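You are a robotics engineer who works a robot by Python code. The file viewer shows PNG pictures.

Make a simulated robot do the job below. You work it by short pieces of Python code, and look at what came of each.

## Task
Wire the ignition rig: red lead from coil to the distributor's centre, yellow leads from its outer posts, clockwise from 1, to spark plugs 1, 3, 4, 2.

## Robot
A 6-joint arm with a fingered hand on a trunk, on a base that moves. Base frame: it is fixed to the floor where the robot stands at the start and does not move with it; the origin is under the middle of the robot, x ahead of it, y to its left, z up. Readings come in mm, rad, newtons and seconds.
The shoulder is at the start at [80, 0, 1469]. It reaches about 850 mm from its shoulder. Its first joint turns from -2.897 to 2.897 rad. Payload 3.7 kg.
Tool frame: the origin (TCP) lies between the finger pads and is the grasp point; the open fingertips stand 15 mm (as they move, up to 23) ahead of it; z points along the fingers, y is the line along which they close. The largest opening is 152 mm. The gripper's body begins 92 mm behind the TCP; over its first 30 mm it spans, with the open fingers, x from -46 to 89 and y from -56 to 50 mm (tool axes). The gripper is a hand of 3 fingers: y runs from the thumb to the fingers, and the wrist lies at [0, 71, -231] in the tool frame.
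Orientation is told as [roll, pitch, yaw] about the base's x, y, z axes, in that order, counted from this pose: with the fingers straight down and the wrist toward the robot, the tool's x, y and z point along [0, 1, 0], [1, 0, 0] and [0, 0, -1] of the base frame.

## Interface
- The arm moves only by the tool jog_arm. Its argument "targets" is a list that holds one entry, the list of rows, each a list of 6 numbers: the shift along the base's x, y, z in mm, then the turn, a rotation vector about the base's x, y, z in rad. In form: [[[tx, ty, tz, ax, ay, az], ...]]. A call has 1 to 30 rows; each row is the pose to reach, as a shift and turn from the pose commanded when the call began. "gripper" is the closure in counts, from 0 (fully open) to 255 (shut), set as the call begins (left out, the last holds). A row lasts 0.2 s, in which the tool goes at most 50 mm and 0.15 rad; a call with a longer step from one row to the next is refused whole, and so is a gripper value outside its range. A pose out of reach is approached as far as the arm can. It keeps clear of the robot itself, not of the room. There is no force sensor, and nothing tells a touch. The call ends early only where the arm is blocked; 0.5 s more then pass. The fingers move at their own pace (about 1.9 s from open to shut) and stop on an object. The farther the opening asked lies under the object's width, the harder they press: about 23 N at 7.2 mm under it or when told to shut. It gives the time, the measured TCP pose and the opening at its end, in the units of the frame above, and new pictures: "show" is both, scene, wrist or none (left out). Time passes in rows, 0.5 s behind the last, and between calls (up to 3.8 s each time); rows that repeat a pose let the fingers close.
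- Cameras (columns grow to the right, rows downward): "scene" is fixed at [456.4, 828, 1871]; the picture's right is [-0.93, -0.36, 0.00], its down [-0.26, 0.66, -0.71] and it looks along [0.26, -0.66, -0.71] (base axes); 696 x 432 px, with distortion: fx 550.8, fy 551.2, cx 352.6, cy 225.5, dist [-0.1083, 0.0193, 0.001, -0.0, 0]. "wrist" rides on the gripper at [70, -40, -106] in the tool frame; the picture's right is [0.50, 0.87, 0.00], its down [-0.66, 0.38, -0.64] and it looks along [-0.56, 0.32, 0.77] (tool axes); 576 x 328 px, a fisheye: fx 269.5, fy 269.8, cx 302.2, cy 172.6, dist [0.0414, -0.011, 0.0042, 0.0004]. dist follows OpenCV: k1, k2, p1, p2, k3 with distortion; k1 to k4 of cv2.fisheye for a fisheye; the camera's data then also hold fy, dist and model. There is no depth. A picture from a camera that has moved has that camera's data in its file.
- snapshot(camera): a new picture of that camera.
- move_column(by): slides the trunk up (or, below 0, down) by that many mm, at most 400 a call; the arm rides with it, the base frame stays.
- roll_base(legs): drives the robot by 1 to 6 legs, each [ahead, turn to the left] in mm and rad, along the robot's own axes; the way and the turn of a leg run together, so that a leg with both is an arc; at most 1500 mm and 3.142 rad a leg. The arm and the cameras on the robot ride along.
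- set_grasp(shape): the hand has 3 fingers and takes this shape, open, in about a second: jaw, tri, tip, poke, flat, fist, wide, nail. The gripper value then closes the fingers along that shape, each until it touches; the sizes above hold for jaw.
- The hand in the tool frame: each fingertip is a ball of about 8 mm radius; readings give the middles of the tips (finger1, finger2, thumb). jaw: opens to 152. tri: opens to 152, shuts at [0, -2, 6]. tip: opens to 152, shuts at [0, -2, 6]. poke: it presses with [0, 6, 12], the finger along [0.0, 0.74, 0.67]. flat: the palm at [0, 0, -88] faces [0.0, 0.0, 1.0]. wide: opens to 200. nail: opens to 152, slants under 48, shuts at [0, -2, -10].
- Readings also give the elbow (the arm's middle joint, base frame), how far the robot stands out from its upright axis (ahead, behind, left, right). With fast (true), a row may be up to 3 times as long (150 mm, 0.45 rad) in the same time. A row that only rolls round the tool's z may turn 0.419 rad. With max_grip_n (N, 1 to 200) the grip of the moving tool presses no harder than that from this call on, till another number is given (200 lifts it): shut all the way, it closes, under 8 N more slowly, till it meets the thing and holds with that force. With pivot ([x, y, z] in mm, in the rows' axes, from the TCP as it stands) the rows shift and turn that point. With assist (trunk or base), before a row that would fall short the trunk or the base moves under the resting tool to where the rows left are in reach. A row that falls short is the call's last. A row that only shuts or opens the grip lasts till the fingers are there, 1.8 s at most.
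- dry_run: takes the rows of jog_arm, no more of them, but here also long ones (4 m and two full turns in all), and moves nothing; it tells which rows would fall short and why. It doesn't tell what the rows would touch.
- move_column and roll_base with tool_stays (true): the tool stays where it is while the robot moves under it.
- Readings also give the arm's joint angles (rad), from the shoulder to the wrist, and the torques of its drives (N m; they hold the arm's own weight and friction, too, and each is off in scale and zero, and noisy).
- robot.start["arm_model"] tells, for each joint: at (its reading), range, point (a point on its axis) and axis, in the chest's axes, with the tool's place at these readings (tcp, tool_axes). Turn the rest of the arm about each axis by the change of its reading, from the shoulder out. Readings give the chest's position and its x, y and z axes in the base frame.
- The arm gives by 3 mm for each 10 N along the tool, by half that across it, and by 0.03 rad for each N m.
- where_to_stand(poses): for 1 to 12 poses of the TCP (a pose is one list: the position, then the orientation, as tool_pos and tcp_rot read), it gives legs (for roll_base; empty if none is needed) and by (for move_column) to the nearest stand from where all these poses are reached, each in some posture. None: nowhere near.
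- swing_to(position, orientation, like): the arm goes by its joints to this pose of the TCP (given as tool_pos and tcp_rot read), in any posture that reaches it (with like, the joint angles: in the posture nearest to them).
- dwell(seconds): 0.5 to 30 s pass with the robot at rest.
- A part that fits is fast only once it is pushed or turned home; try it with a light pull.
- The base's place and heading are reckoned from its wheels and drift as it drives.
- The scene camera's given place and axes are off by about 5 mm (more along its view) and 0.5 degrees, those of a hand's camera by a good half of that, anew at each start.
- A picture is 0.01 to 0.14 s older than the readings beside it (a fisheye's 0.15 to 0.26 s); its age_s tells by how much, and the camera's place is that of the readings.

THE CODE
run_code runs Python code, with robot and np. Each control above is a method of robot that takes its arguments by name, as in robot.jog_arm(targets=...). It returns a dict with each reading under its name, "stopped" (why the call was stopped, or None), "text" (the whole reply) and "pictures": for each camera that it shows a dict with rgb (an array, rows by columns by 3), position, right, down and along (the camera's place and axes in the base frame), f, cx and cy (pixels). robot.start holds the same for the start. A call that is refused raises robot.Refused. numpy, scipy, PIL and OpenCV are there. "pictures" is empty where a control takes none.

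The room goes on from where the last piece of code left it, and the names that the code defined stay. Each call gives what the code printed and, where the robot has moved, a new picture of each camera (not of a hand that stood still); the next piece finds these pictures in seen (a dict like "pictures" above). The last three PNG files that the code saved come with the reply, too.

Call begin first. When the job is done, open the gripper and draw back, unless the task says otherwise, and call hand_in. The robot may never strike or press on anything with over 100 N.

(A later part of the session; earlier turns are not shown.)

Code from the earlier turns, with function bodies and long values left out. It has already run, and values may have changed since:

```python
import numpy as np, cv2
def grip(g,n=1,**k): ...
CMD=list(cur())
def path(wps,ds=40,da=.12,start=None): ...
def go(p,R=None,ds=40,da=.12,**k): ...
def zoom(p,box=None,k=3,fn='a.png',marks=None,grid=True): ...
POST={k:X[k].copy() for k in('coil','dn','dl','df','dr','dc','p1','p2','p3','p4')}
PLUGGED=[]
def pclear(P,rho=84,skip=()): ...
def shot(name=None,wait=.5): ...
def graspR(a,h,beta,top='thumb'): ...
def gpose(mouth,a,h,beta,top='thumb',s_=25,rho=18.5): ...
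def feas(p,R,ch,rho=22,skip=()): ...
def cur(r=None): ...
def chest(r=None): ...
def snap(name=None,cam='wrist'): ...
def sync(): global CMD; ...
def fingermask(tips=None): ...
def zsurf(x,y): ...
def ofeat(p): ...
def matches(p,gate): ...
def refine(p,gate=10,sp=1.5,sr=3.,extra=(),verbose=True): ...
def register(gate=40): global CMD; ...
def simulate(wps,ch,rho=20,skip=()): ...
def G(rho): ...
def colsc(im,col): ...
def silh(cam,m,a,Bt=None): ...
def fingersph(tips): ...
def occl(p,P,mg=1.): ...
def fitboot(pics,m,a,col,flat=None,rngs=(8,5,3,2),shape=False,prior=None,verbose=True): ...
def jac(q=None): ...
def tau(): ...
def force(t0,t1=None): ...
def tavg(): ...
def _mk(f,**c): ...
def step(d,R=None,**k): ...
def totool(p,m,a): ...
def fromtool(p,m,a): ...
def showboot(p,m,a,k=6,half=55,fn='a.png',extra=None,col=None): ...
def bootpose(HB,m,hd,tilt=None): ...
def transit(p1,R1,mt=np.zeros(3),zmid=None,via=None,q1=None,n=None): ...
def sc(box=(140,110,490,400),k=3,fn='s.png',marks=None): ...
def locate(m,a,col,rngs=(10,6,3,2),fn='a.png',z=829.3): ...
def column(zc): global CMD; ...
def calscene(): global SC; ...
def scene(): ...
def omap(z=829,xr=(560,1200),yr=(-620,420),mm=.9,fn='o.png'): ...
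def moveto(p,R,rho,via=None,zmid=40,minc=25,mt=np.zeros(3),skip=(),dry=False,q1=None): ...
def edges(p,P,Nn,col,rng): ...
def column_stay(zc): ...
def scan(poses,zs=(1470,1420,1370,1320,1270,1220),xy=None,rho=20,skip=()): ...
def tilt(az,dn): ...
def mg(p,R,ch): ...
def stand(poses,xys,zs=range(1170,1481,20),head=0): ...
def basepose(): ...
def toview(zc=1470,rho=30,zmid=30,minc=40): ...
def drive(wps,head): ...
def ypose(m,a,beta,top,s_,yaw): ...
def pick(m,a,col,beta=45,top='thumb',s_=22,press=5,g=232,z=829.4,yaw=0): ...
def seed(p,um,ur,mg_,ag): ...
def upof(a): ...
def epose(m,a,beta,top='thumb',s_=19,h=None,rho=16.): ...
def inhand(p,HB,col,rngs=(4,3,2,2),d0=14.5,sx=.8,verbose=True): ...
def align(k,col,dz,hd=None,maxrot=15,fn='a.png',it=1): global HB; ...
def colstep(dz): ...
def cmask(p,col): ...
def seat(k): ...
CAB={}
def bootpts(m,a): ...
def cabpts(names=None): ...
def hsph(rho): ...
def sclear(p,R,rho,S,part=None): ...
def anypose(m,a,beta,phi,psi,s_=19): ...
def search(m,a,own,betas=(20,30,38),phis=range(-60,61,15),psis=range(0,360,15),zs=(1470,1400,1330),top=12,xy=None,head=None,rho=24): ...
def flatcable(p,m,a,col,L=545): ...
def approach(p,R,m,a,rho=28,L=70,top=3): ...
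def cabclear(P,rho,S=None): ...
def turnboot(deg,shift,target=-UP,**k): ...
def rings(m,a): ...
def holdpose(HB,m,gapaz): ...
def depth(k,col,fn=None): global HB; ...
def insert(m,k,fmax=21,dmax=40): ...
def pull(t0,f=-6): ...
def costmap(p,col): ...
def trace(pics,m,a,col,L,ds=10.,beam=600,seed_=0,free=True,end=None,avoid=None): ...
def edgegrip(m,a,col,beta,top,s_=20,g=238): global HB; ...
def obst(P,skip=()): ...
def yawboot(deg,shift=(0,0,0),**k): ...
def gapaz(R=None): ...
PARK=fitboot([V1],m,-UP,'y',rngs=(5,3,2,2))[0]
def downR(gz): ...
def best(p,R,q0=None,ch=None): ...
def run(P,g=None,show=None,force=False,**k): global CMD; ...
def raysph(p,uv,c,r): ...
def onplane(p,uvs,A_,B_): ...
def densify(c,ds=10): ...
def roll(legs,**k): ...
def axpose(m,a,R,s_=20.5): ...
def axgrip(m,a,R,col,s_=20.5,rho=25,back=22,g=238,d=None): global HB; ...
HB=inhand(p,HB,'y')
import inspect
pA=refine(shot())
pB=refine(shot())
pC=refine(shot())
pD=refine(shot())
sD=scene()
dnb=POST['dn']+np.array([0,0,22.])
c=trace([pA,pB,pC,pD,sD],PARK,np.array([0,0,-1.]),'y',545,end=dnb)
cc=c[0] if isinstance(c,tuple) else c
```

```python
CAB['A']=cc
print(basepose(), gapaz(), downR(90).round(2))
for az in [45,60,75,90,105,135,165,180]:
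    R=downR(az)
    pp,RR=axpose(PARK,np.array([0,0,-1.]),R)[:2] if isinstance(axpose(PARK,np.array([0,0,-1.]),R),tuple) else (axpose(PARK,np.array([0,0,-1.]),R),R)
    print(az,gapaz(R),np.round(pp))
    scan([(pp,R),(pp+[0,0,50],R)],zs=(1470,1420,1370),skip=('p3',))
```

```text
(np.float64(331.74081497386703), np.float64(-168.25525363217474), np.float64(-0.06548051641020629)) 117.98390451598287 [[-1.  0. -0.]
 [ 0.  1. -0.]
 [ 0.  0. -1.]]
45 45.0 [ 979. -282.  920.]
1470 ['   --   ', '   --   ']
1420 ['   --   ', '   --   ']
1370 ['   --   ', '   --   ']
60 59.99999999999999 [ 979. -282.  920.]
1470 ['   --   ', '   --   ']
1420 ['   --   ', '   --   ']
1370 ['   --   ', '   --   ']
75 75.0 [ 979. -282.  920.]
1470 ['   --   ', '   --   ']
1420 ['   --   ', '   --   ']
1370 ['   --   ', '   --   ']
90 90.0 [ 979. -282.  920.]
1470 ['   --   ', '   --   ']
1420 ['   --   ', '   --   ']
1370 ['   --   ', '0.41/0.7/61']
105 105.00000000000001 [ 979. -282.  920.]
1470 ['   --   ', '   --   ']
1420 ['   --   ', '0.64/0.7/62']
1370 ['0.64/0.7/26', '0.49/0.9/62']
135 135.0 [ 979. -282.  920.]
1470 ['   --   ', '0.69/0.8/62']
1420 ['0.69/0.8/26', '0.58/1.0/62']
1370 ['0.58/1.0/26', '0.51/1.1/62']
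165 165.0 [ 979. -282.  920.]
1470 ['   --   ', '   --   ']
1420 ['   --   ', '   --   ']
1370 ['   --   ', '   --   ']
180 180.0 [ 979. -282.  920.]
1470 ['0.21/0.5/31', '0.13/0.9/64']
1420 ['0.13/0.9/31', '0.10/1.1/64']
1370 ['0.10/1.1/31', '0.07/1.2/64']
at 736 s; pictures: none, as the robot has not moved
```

```python
for az in [70,80,90]:
    R=downR(az); pp=np.array([979,-282,920.])
    print(az); scan([(pp,R),(pp+[0,0,50],R),(pp+[-40,-40,30],R),(pp+[0,0,150],R)],zs=(1370,1340,1310,1280,1250),skip=('p3',))
for az in [135,150,165]:
    R=downR(az); pp=POST['p1']+[0,0,5]
    print(az); scan([(pp-[0,0,15],R),(pp+[0,0,60],R),(np.array([850,-330,1080.]),R),(np.array([760,-300,1020.]),R)],zs=(1470,1420,1370,1320),skip=('p1',))
```

```text
70
1370 ['   --   ', '   --   ', '0.24/0.7/40', '0.09/0.6/153']
1340 ['   --   ', '   --   ', '0.16/0.8/40', '0.03/0.7/153']
1310 ['   --   ', '0.19/0.5/62', '0.08/0.9/40', '   --   ']
1280 ['0.25/0.3/28', '0.11/0.6/62', '0.02/1.0/40', '   --   ']
1250 ['0.16/0.5/28', '0.05/0.6/62', '   --   ', '   --   ']
80
1370 ['   --   ', '0.36/0.4/62', '0.30/0.9/42', '0.12/0.8/153']
1340 ['   --   ', '0.29/0.6/62', '0.22/1.0/42', '0.07/0.8/153']
1310 ['0.36/0.5/25', '0.21/0.7/62', '0.15/1.0/42', '0.03/0.8/153']
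1280 ['0.26/0.6/25', '0.14/0.8/62', '0.09/1.1/42', '   --   ']
1250 ['0.18/0.7/25', '0.09/0.8/62', '0.04/1.1/42', '   --   ']
90
1370 ['   --   ', '0.41/0.7/62', '0.36/1.0/42', '0.18/0.9/153']
1340 ['0.48/0.6/24', '0.33/0.8/62', '0.29/1.1/42', '0.12/0.9/153']
1310 ['0.38/0.7/24', '0.26/0.9/62', '0.22/1.1/42', '0.08/1.0/153']
1280 ['0.30/0.8/24', '0.19/0.9/62', '0.16/1.2/42', '0.04/1.0/153']
1250 ['0.23/0.9/24', '0.14/0.9/62', '0.10/1.2/42', '0.01/0.9/153']
135
1470 ['   --   ', '0.72/0.8/68', '0.26/1.8/179', '0.30/2.1/185']
1420 ['0.54/0.6/11', '0.69/1.0/68', '0.21/1.9/179', '0.23/2.2/185']
1370 ['0.77/0.9/11', '0.55/1.1/68', '0.11/1.9/179', '0.11/2.3/180']
1320 ['0.62/1.1/11', '0.42/1.2/68', '   --   ', '   --   ']
150
1470 ['   --   ', '0.63/0.9/72', '0.02/1.8/178', '0.04/2.1/185']
1420 ['0.69/0.8/11', '0.54/1.1/72', '0.00/1.9/178', '0.01/2.2/185']
1370 ['0.58/1.0/11', '0.47/1.2/72', '   --   ', '   --   ']
1320 ['0.50/1.2/11', '0.41/1.3/72', '   --   ', '   --   ']
165
1470 ['0.31/0.3/11', '0.29/1.0/68', '   --   ', '   --   ']
1420 ['0.33/0.8/11', '0.23/1.2/68', '   --   ', '   --   ']
1370 ['0.26/1.1/11', '0.19/1.3/68', '   --   ', '   --   ']
1320 ['0.21/1.2/11', '0.16/1.4/68', '   --   ', '   --   ']
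at 736 s; pictures: none, as the robot has not moved
```

```python
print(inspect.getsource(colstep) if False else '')
R=downR(90)
go(np.array([900,-360,1070.]),downR(105))
column(1400); go(np.array([925,-360,1050.]),downR(95)); column(1320)
print(CMD[0])
P=path([(np.array([975,-345,965.]),downR(88))])
print(pclear(P,25,('p3',)), cabclear(P,25,cabpts(['A'])))
```

```text
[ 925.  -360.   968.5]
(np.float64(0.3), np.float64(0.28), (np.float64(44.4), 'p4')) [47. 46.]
at 742 s; pictures: scene, wrist
```

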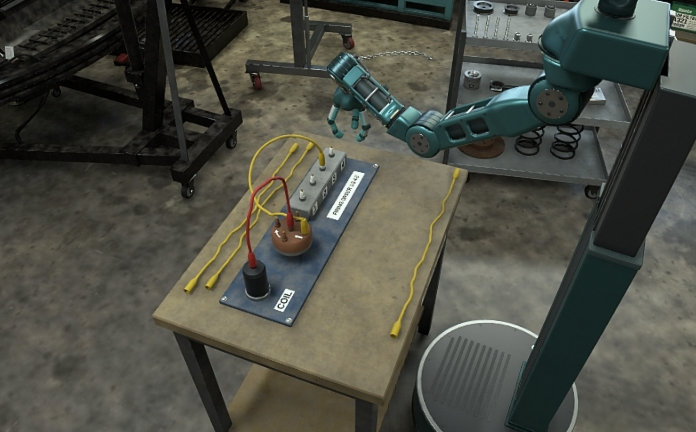

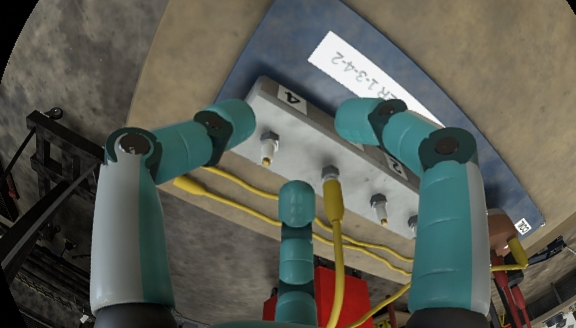

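```python
grip(G(26))
go(np.array([975,-345,960.]),downR(88))
p=refine(shot())
mb,ab=fitboot([p],PARK,np.array([0,0,-1.]),'y')[:2]
print(mb,ab)
showboot(p,mb,ab,col='y',fn='b.png')
go(np.array([979,-305,952.]),downR(88),ds=15)
go(np.array([979,-283,942.]),downR(88),ds=15)
p=refine(shot()); zoom(p,k=2)
```

```text
refine n 102 d [ 1.78  0.13 -1.13  0.35 -1.1   2.34] res 0.23 tcp shift [ 1.82  0.33 -1.04]
boot [ 980.49 -281.16  889.94] [-0.06 -0.07 -1.  ] az -128.0 n [25] res 0.09 
[ 980.49 -281.16  889.94] [-0.06 -0.07 -1.  ]
refine n 87 d [ 1.85  0.53 -1.16  0.55 -1.5   2.8 ] res 0.25 tcp shift [ 1.91  0.79 -1.04]
at 747 s; pictures: scene, wrist, b.png, a.png
```

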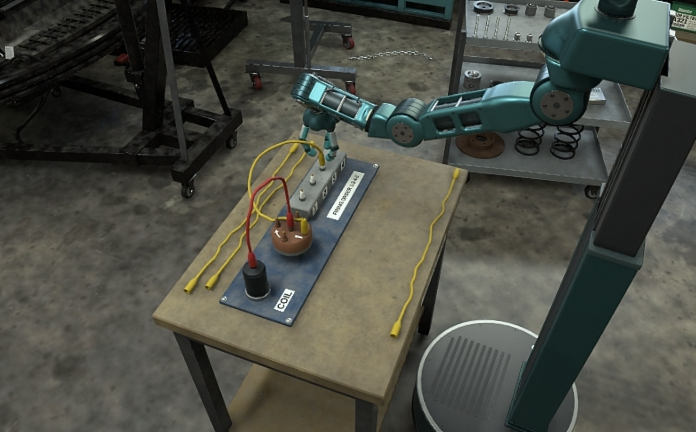

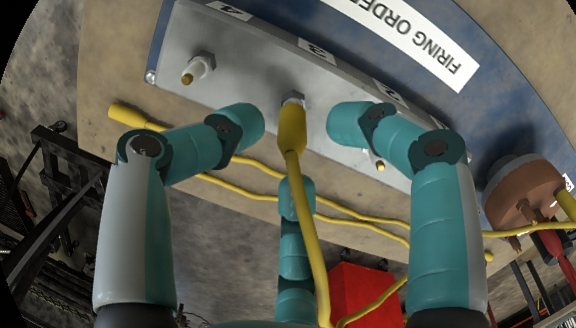

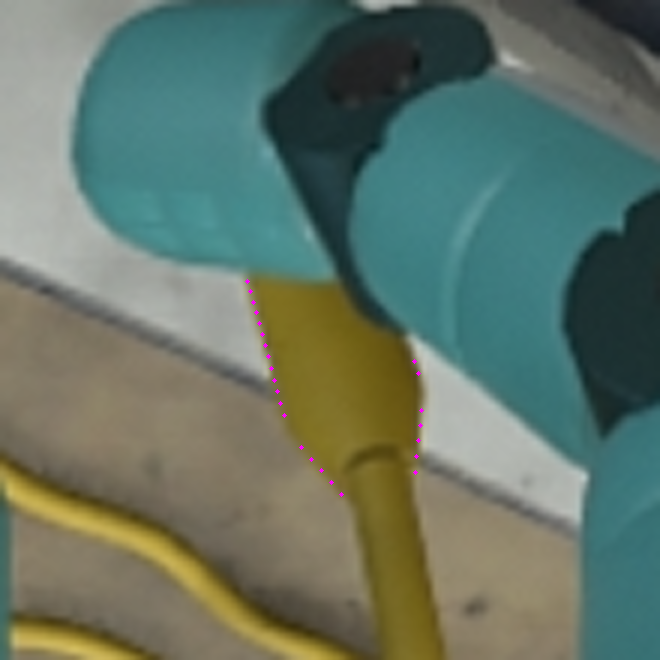

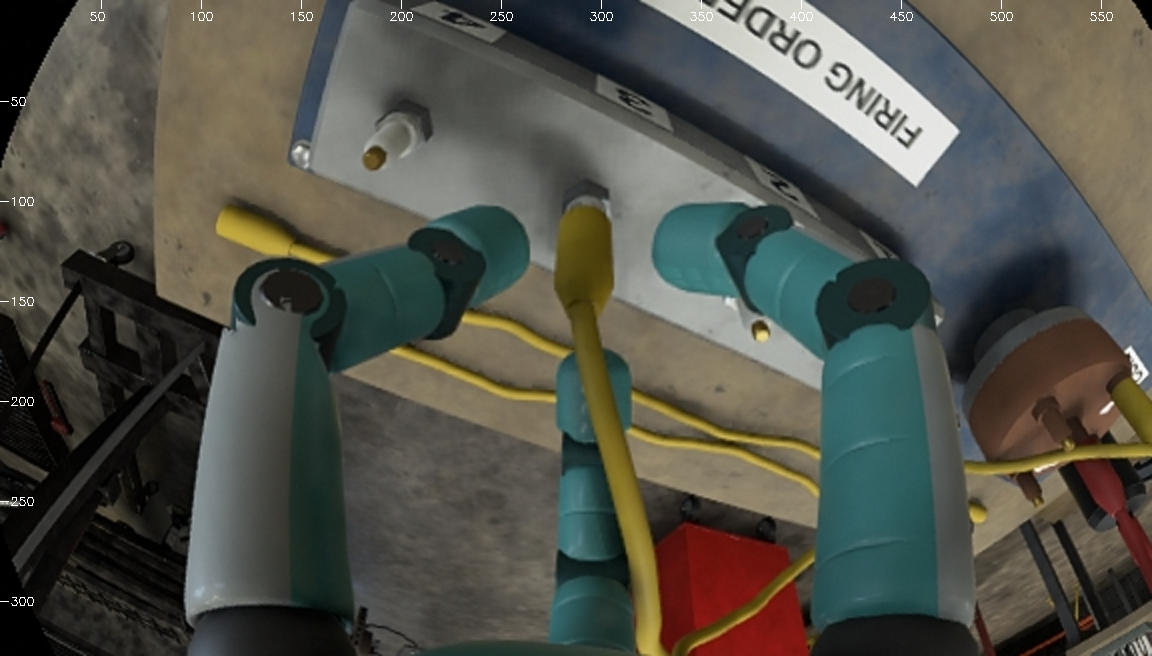

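```python
r=axgrip(PARK,np.array([0,0,-1.]),downR(88),'y'); print(r)
```

```text
(np.float64(0.38), np.float64(0.18), (np.float64(4.0), 'p3')) (np.float64(8.3), 'p3')
boot [ 978.98 -282.13  892.65] [-0.06 -0.05 -1.  ] az -137.8 n [49] res 0.07 
F [-0.5   0.33  0.2 ] [-0.17  0.22  0.3 ]
boot [ 978.48 -283.48  892.66] [-0.06 -0.06 -1.  ] az -139.3 n [49] res 0.08 
resid [-0.77  1.33  0.4 ]
16.7 [[13.2, 8.0, 5.6], [-10.9, 6.2, 5.2], [0.1, -13.4, 5.1]] [-1.16  0.89 -0.21]
inhand m [ 1.73 -1.44 24.94] a [ 0.06 -0.04  1.  ] beta 3.8 s [18.97 20.68 19.47] d [15.32 13.41 12.65] n 23 world [ 977.99 -282.97  894.23] [-0.06 -0.03 -1.  ]
{'position': array([ 910.05, -316.16, 1025.71]), 'right': array([-0.47,  0.88,  0.  ]), 'down': array([0.67, 0.36, 0.64]), 'along': array([ 0.57,  0.3 , -0.77]), 'f': 269.5, 'cx': 302.2, 'cy': 172.6, 'fy': 269.8, 'dist': array([ 0.04, -0.01,  0.  ,  0.  ]), 'model': 'fisheye', 'age_s': 0.188, 'rgb': array([[[  1,   2,   1],
        [  0,   1,   1],
        [  0,   0,   0],
        ...,
        [  0,   1,   0],
        [  0,   0,   0],
        [  0,   0,   0]],

       [[  0,   0,   0],
        [  0,   0,   0],
        [  0,   0,   0],
        ...,
        [  1,   0,   0],
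        [  1,   1,   1],
        [  0,   0,   0]],

       [[  1,   0,   1],
        [  0,   0,   1],
        [  0,   0,   0],
        ...,
        [  1,   0,   1],
        [  1,   1,   1],
        [  1,   1,   0]],

       ...,

       [[  0,   1,   0],
        [  0,   0,   0],
        [  0,   0,   0],
        ...,
        [178, 176, 167],
        [111, 111, 101],
        [205, 209, 197]],

       [[  0,   0,   0],
        [  1,   0,   0],
        [  0,   0,   0],
        ...,
        [205, 203, 194],
        [ 87,  87,  77],
        [203, 205, 195]],

       [[  0,   0,   0],
        [  0,   0,   0],
        [  0,   0,   0],
        ...,
        [209, 207, 197],
        [116, 116, 107],
        [174, 175, 165]]], shape=(328, 576, 3), dtype=uint8), 'tool': (array([ 980.07, -281.93,  919.2 ]), array([[-1.  ,  0.03,  0.  ],
       [ 0.03,  1.  , -0.  ],
       [-0.  , -0.  , -1.  ]])), 'tips': array([[ 13.2,   8. ,   5.6],
       [-10.9,   6.2,   5.2],
       [  0.1, -13.4,   5.1]]), 'fk': (array([ 980.36, -281.95,  919.7 ]), array([[-1.  ,  0.03,  0.  ],
       [ 0.03,  1.  , -0.  ],
       [-0.  , -0.  , -1.  ]])), 'T': (array([ 979.74, -281.56,  919.17]), array([[-1.  ,  0.03,  0.  ],
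       [ 0.03,  1.  , -0.  ],
       [-0.  , -0.  , -1.  ]]))}
at 758 s; pictures: scene, wrist, a.png
```

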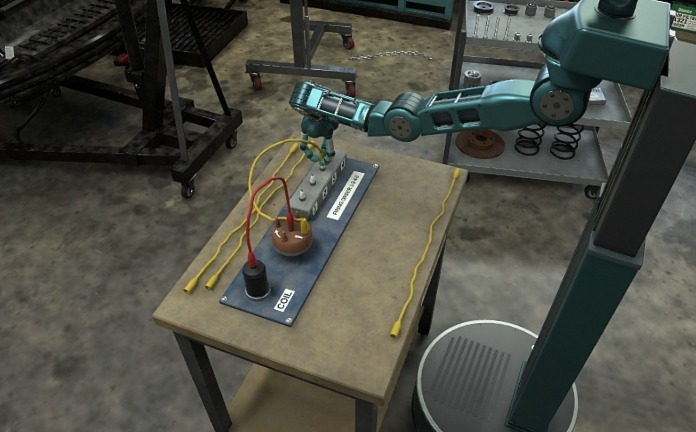

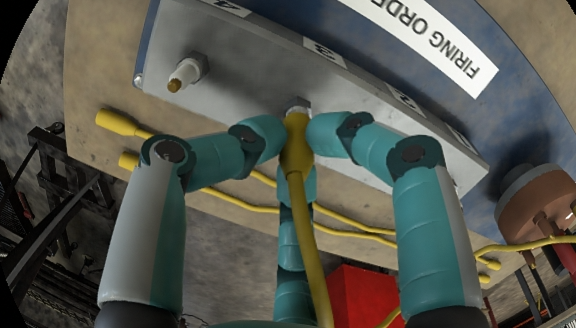

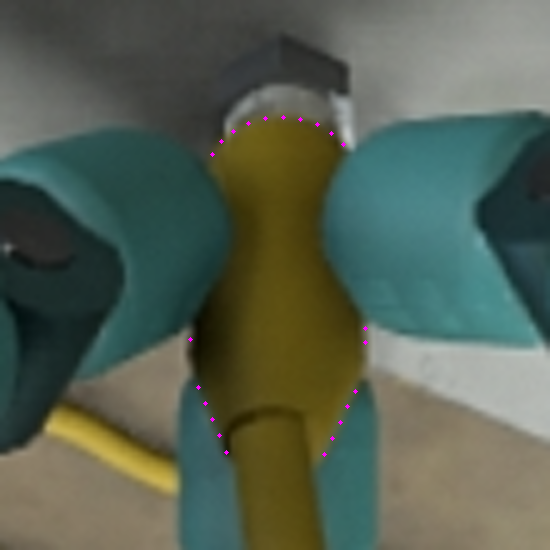

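```python
t0=tau()
for i in range(6):
    step([0,0,5]); print(force(t0))
PLUGGED.remove('p3')
step([0,0,30])
p=shot(); HB=inhand(p,HB,'y'); print(HB); zoom(p,k=2)
```

```text
[ 1.69  0.02 -3.4 ]
[ 0.76 -0.46  0.91]
[ 1.02 -0.66  0.1 ]
[ 0.33 -0.67  0.01]
[ 0.97 -0.58  0.22]
[ 1.13 -0.68  0.49]
inhand m [ 2.06 -2.79 25.88] a [ 0.1  -0.1   0.99] beta 8.1 s [20.58 22.66 19.77] d [14.31 13.38 12.54] n 23 world [ 977.17 -282.36  951.33] [-0.1  -0.09 -0.99]
(array([ 2.06, -2.79, 25.88]), array([ 0.1 , -0.09,  0.99]))
at 763 s; pictures: scene, wrist, a.png
```

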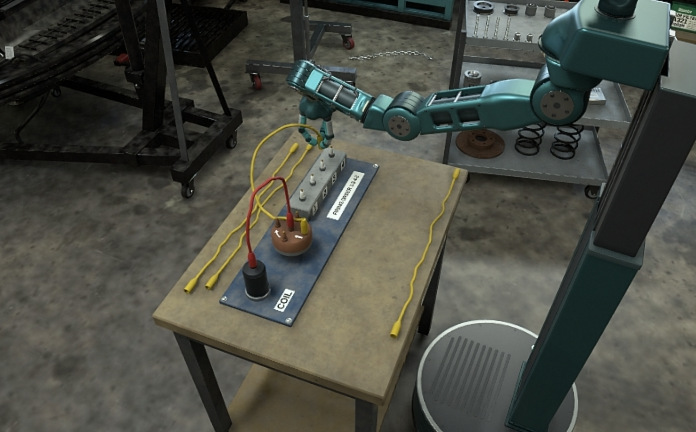

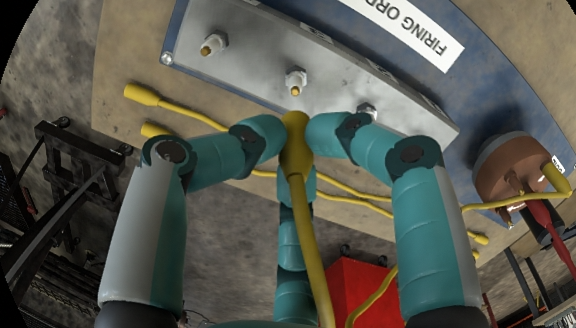

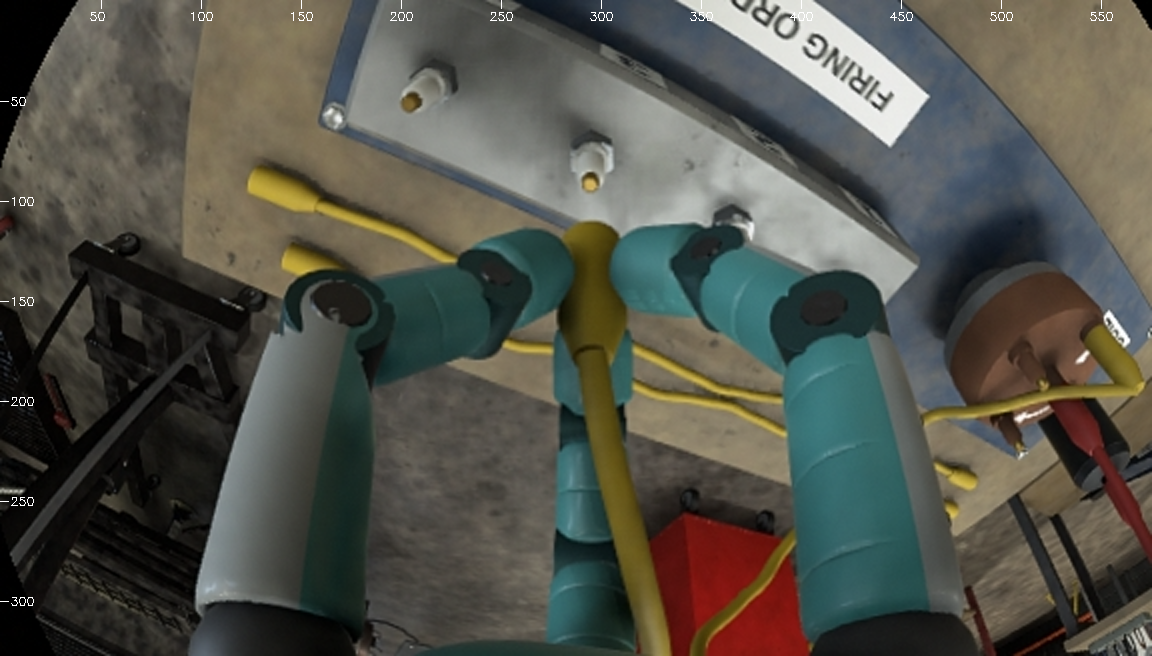

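```python
column(1440); print(CMD[0]); go(np.array([930,-310,1100.]),downR(105),ds=20); p=shot(); sc(fn='b.png')
go(np.array([860,-300,1100.]),downR(125),ds=20); p=shot(); zoom(p,k=2); sc()
```

```text
[ 984.82 -281.39 1100.54]
at 770 s; pictures: scene, wrist, b.png, a.png, s.png
```

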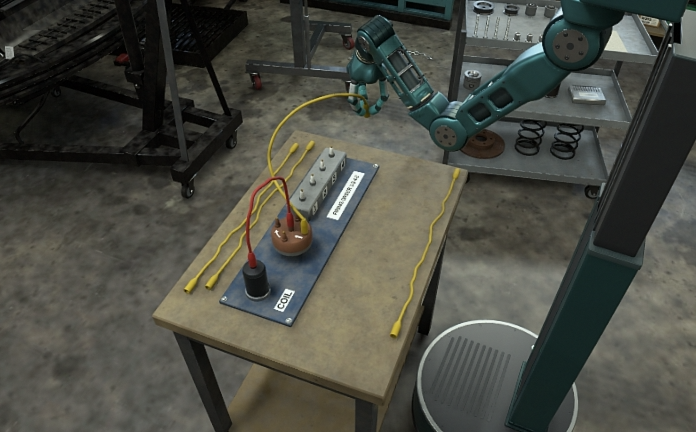

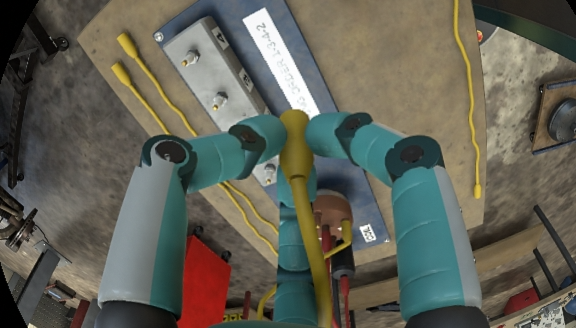

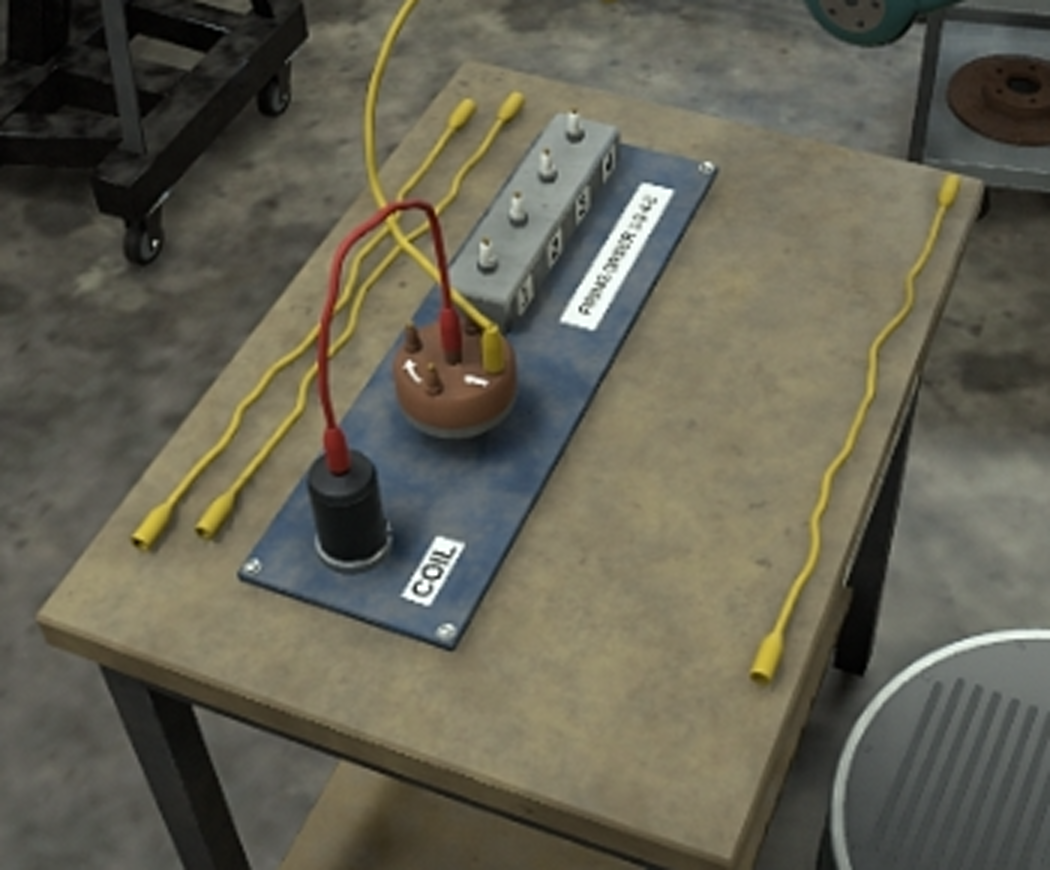

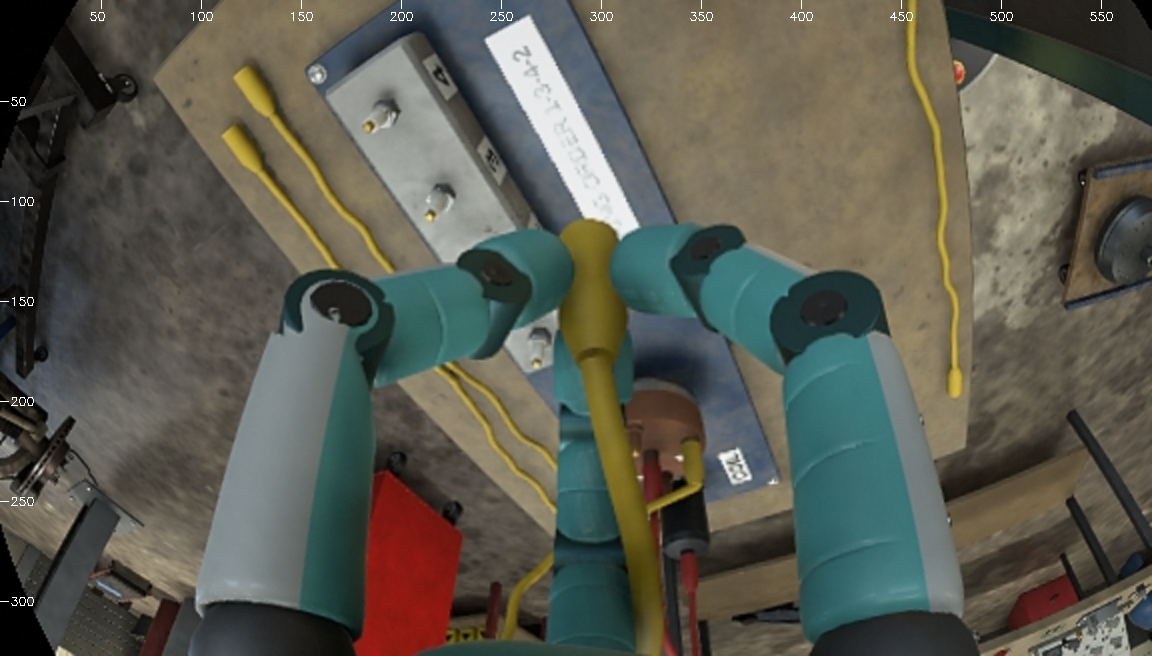

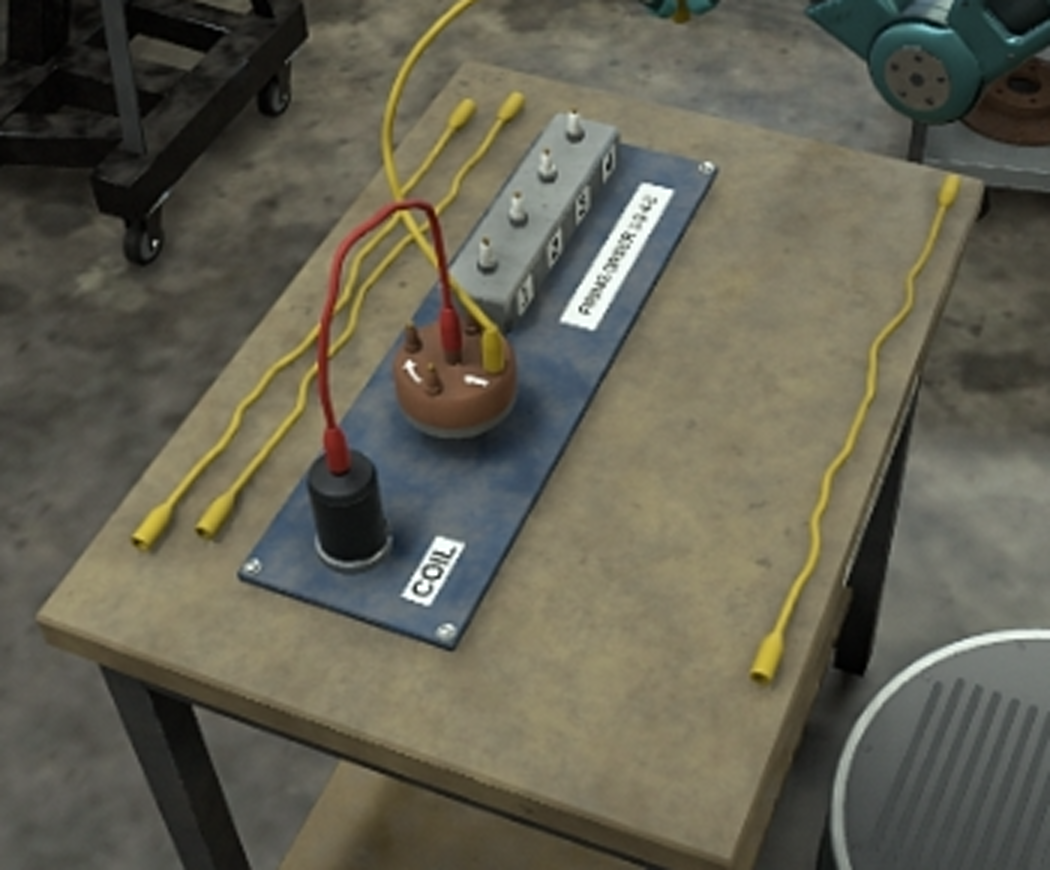

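```python
t0=tau()
go(np.array([790,-310,1070.]),downR(130),ds=20); p=shot(); sc((140,60,490,350),fn='b.png')
go(np.array([730,-300,1020.]),downR(130),ds=20); p=shot(); zoom(p,k=2); sc((140,60,490,350))
```

```text
at 774 s; pictures: scene, wrist, b.png, a.png, s.png
```

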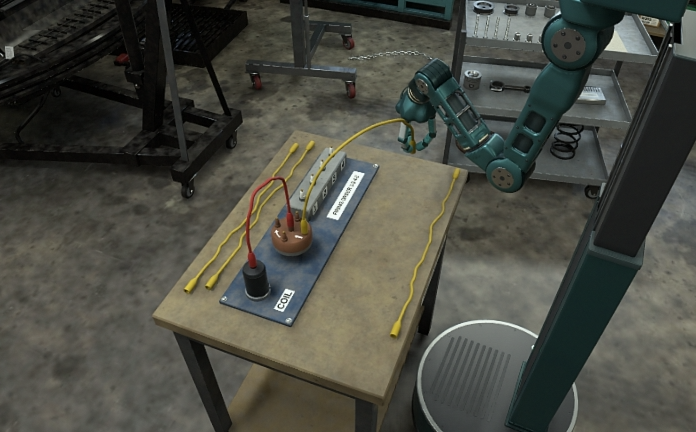

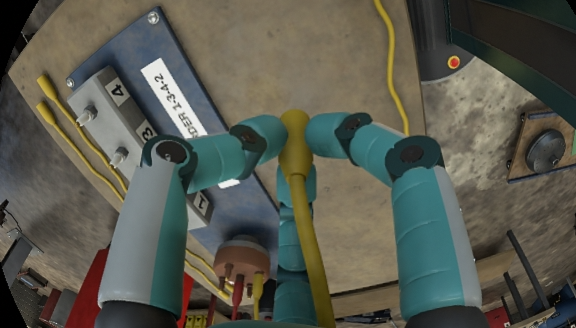

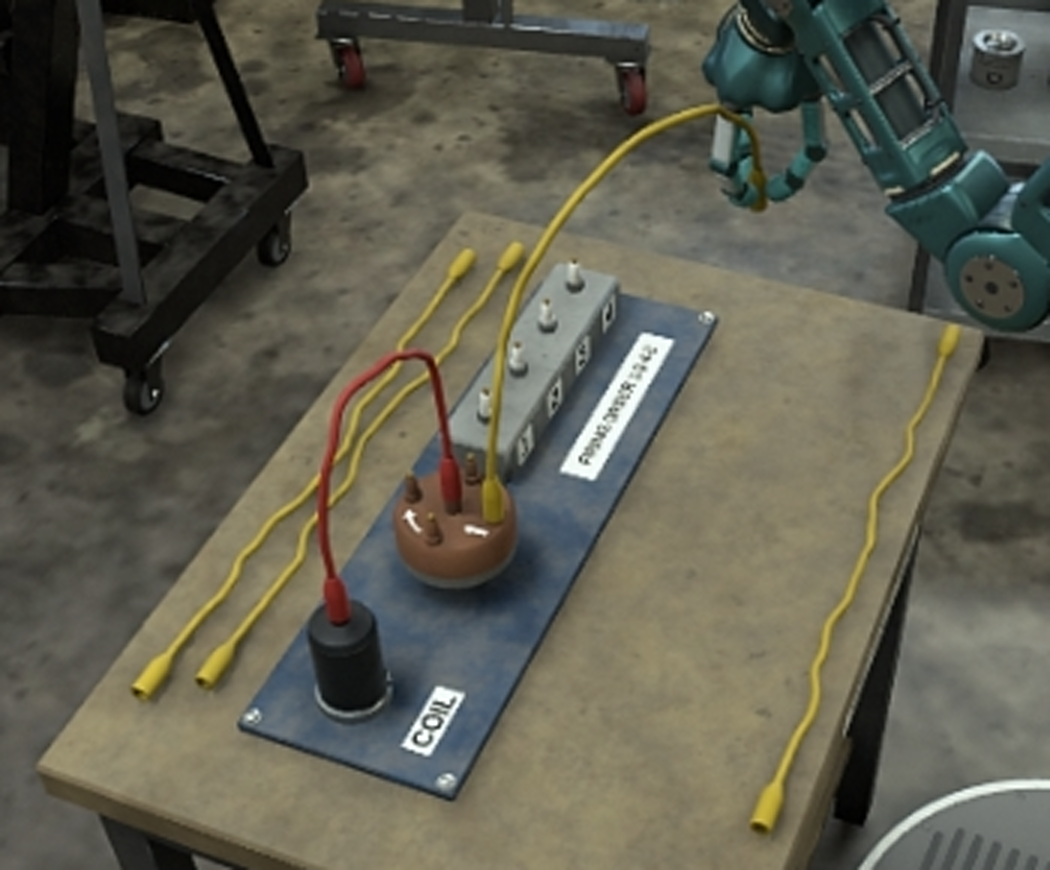

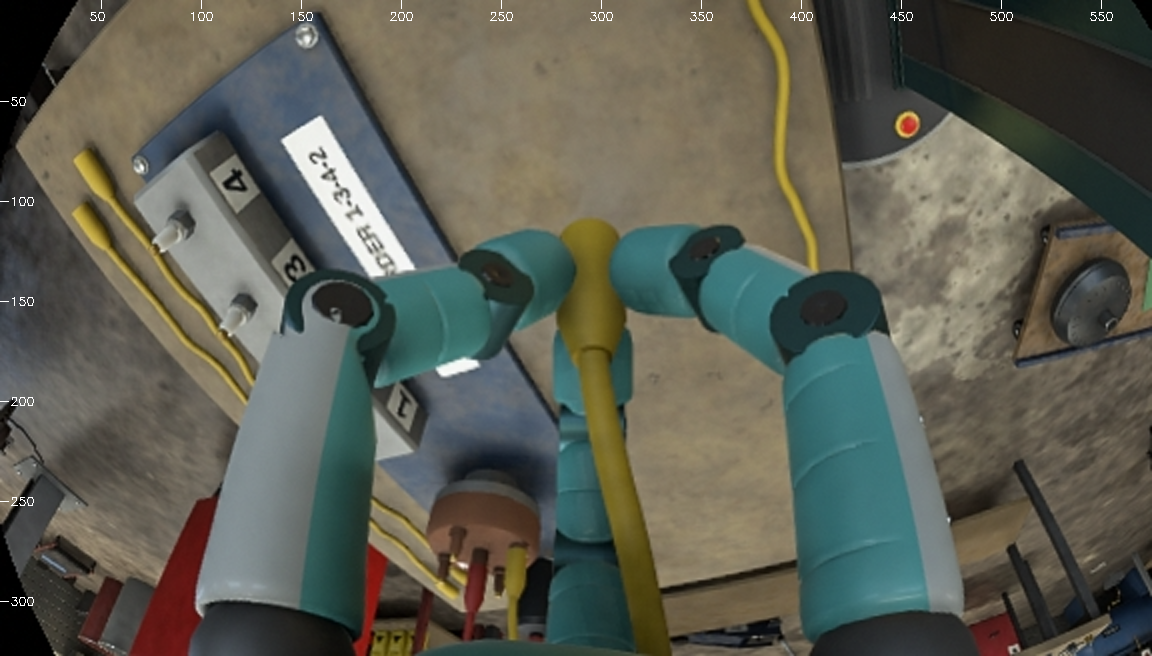

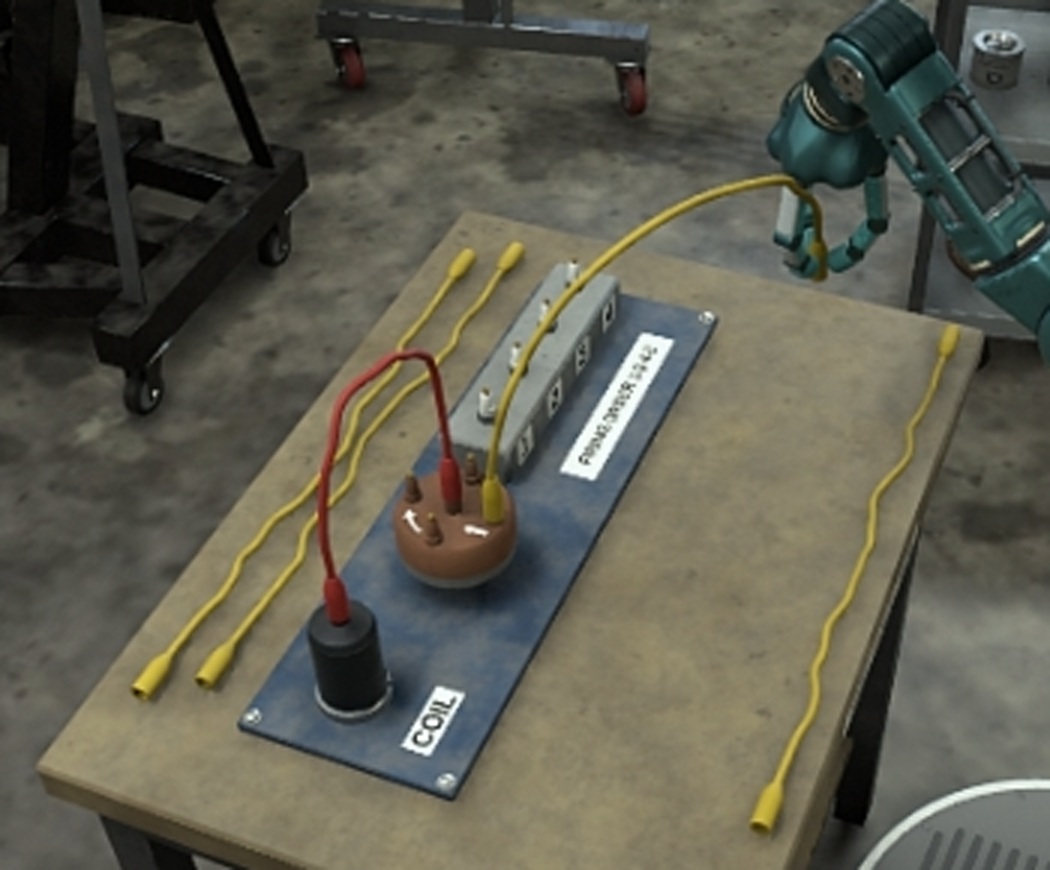

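```python
P=path([(np.array([820,-340,985.]),downR(140)),(np.array([900,-320,985.]),downR(150))],ds=20)
print(pclear(P,14))
run(P); p=shot(); sc((140,60,490,350),fn='b.png')
P=path([(np.array([950,-260,985.]),downR(158))],ds=20)
print(pclear(P,14))
run(P); p=shot(); sc((140,60,490,350))
```

```text
(np.float64(0.12), np.float64(0.09), (np.float64(87.7), 'p4'))
(np.float64(0.12), np.float64(0.06), (np.float64(64.8), 'p3'))
at 779 s; pictures: scene, wrist, b.png, s.png
```

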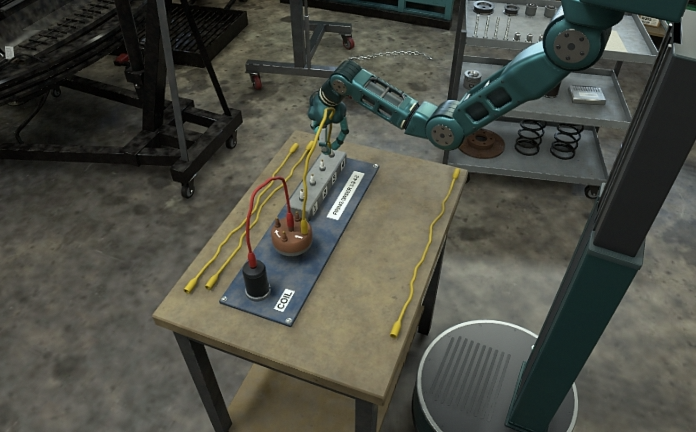

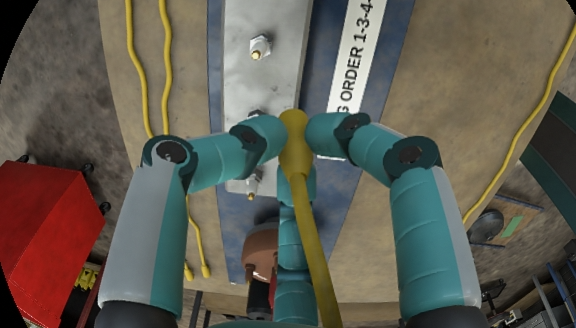

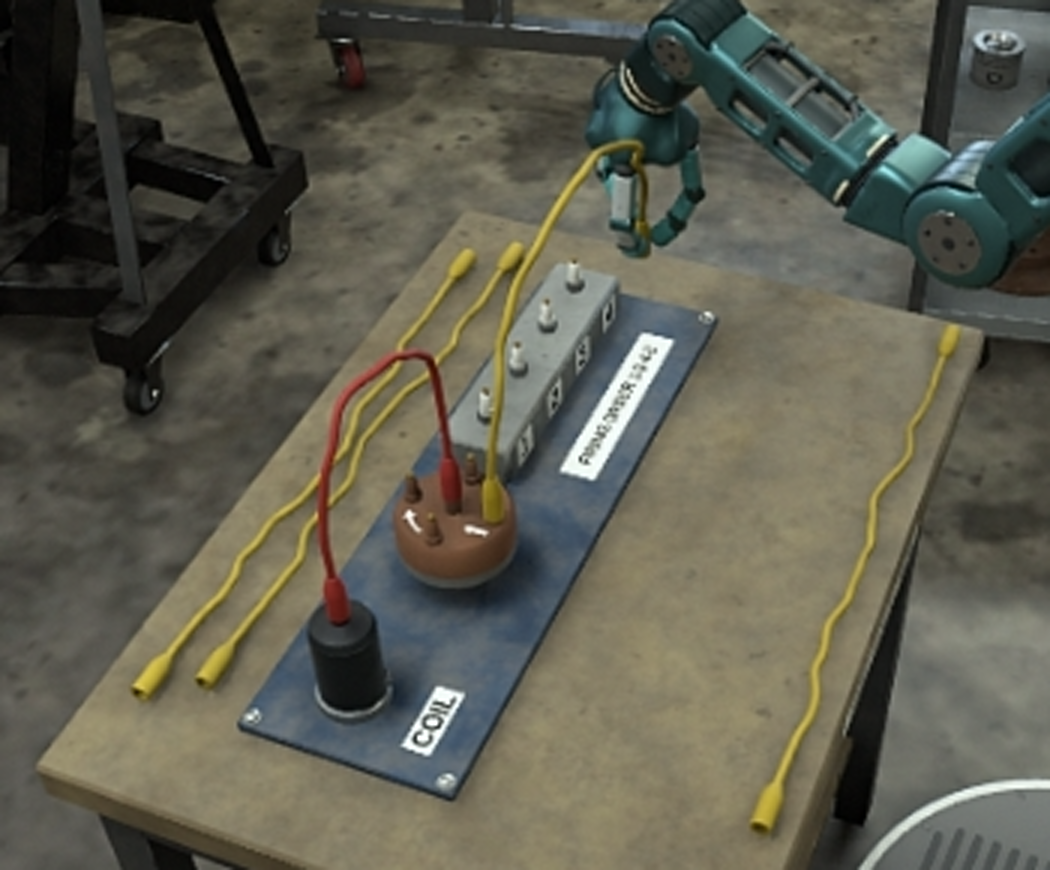

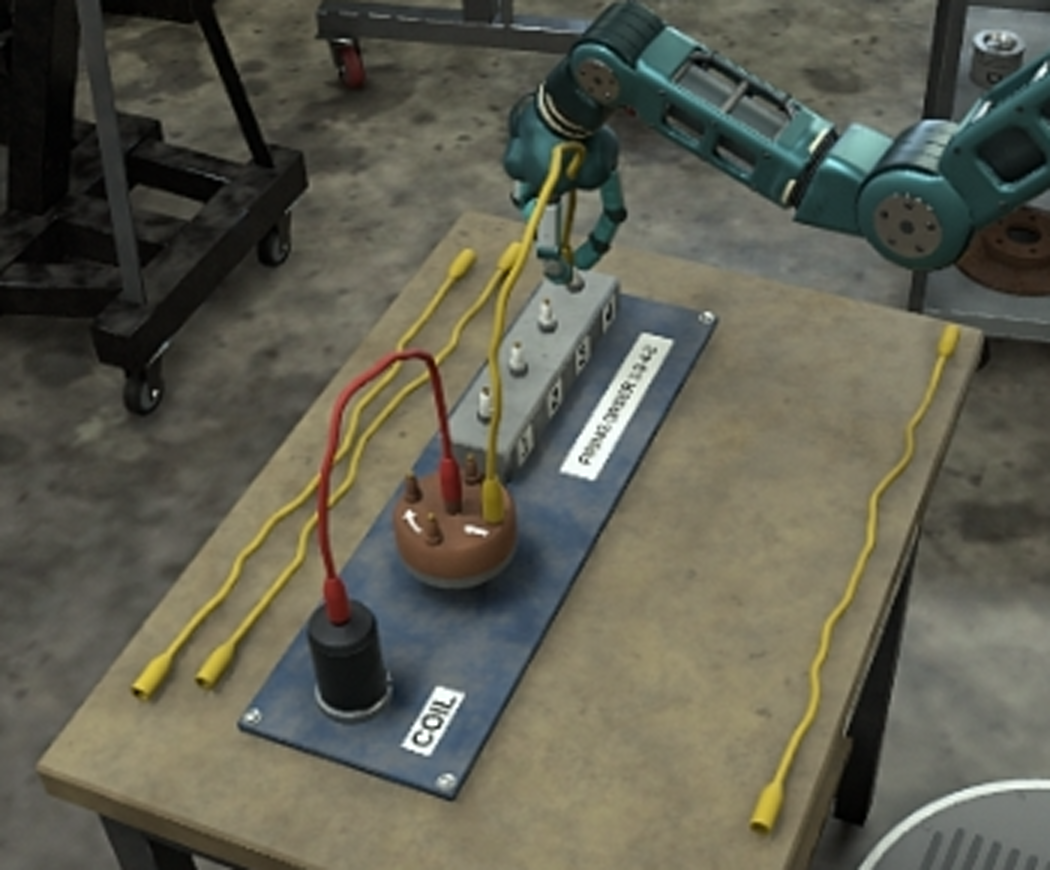

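```python
p=shot(); HB=inhand(p,HB,'y')
pp,RR=holdpose(HB,POST['p1']+[0,0,30],160)
print(pp,RR.round(2))
scan([(pp,RR),(pp-[0,0,56],RR)],zs=(1440,1410,1380,1350),skip=('p1',))
step([0,0,30]); column(1400)
P=path([(np.array([960,-200,975.]),downR(160)),(pp,RR)],ds=20)
print(pclear(P,14,('p1',)))
run(P); p=shot(); sc((140,60,490,350)); zoom(p,k=2)
```

```text
inhand m [ 2.38 -4.34 26.55] a [ 0.12 -0.14  0.98] beta 10.8 s [20.95 24.59 20.03] d [14.93 13.5  12.09] n 22 world [ 948.59 -261.72  956.82] [ 0.09 -0.17 -0.98]
[ 977.8  -147.07  964.62] [[-0.36 -0.93 -0.09]
 [-0.93  0.34  0.16]
 [-0.12  0.14 -0.98]]
1440 ['0.31/0.9/64', '0.35/0.6/19']
1410 ['0.29/1.0/64', '0.32/0.8/19']
1380 ['0.28/1.1/64', '0.31/0.9/19']
1350 ['0.27/1.2/64', '0.29/1.0/19']
(np.float64(0.13), np.float64(0.11), (np.float64(52.3), 'p2'))
at 784 s; pictures: scene, wrist, s.png, a.png
```

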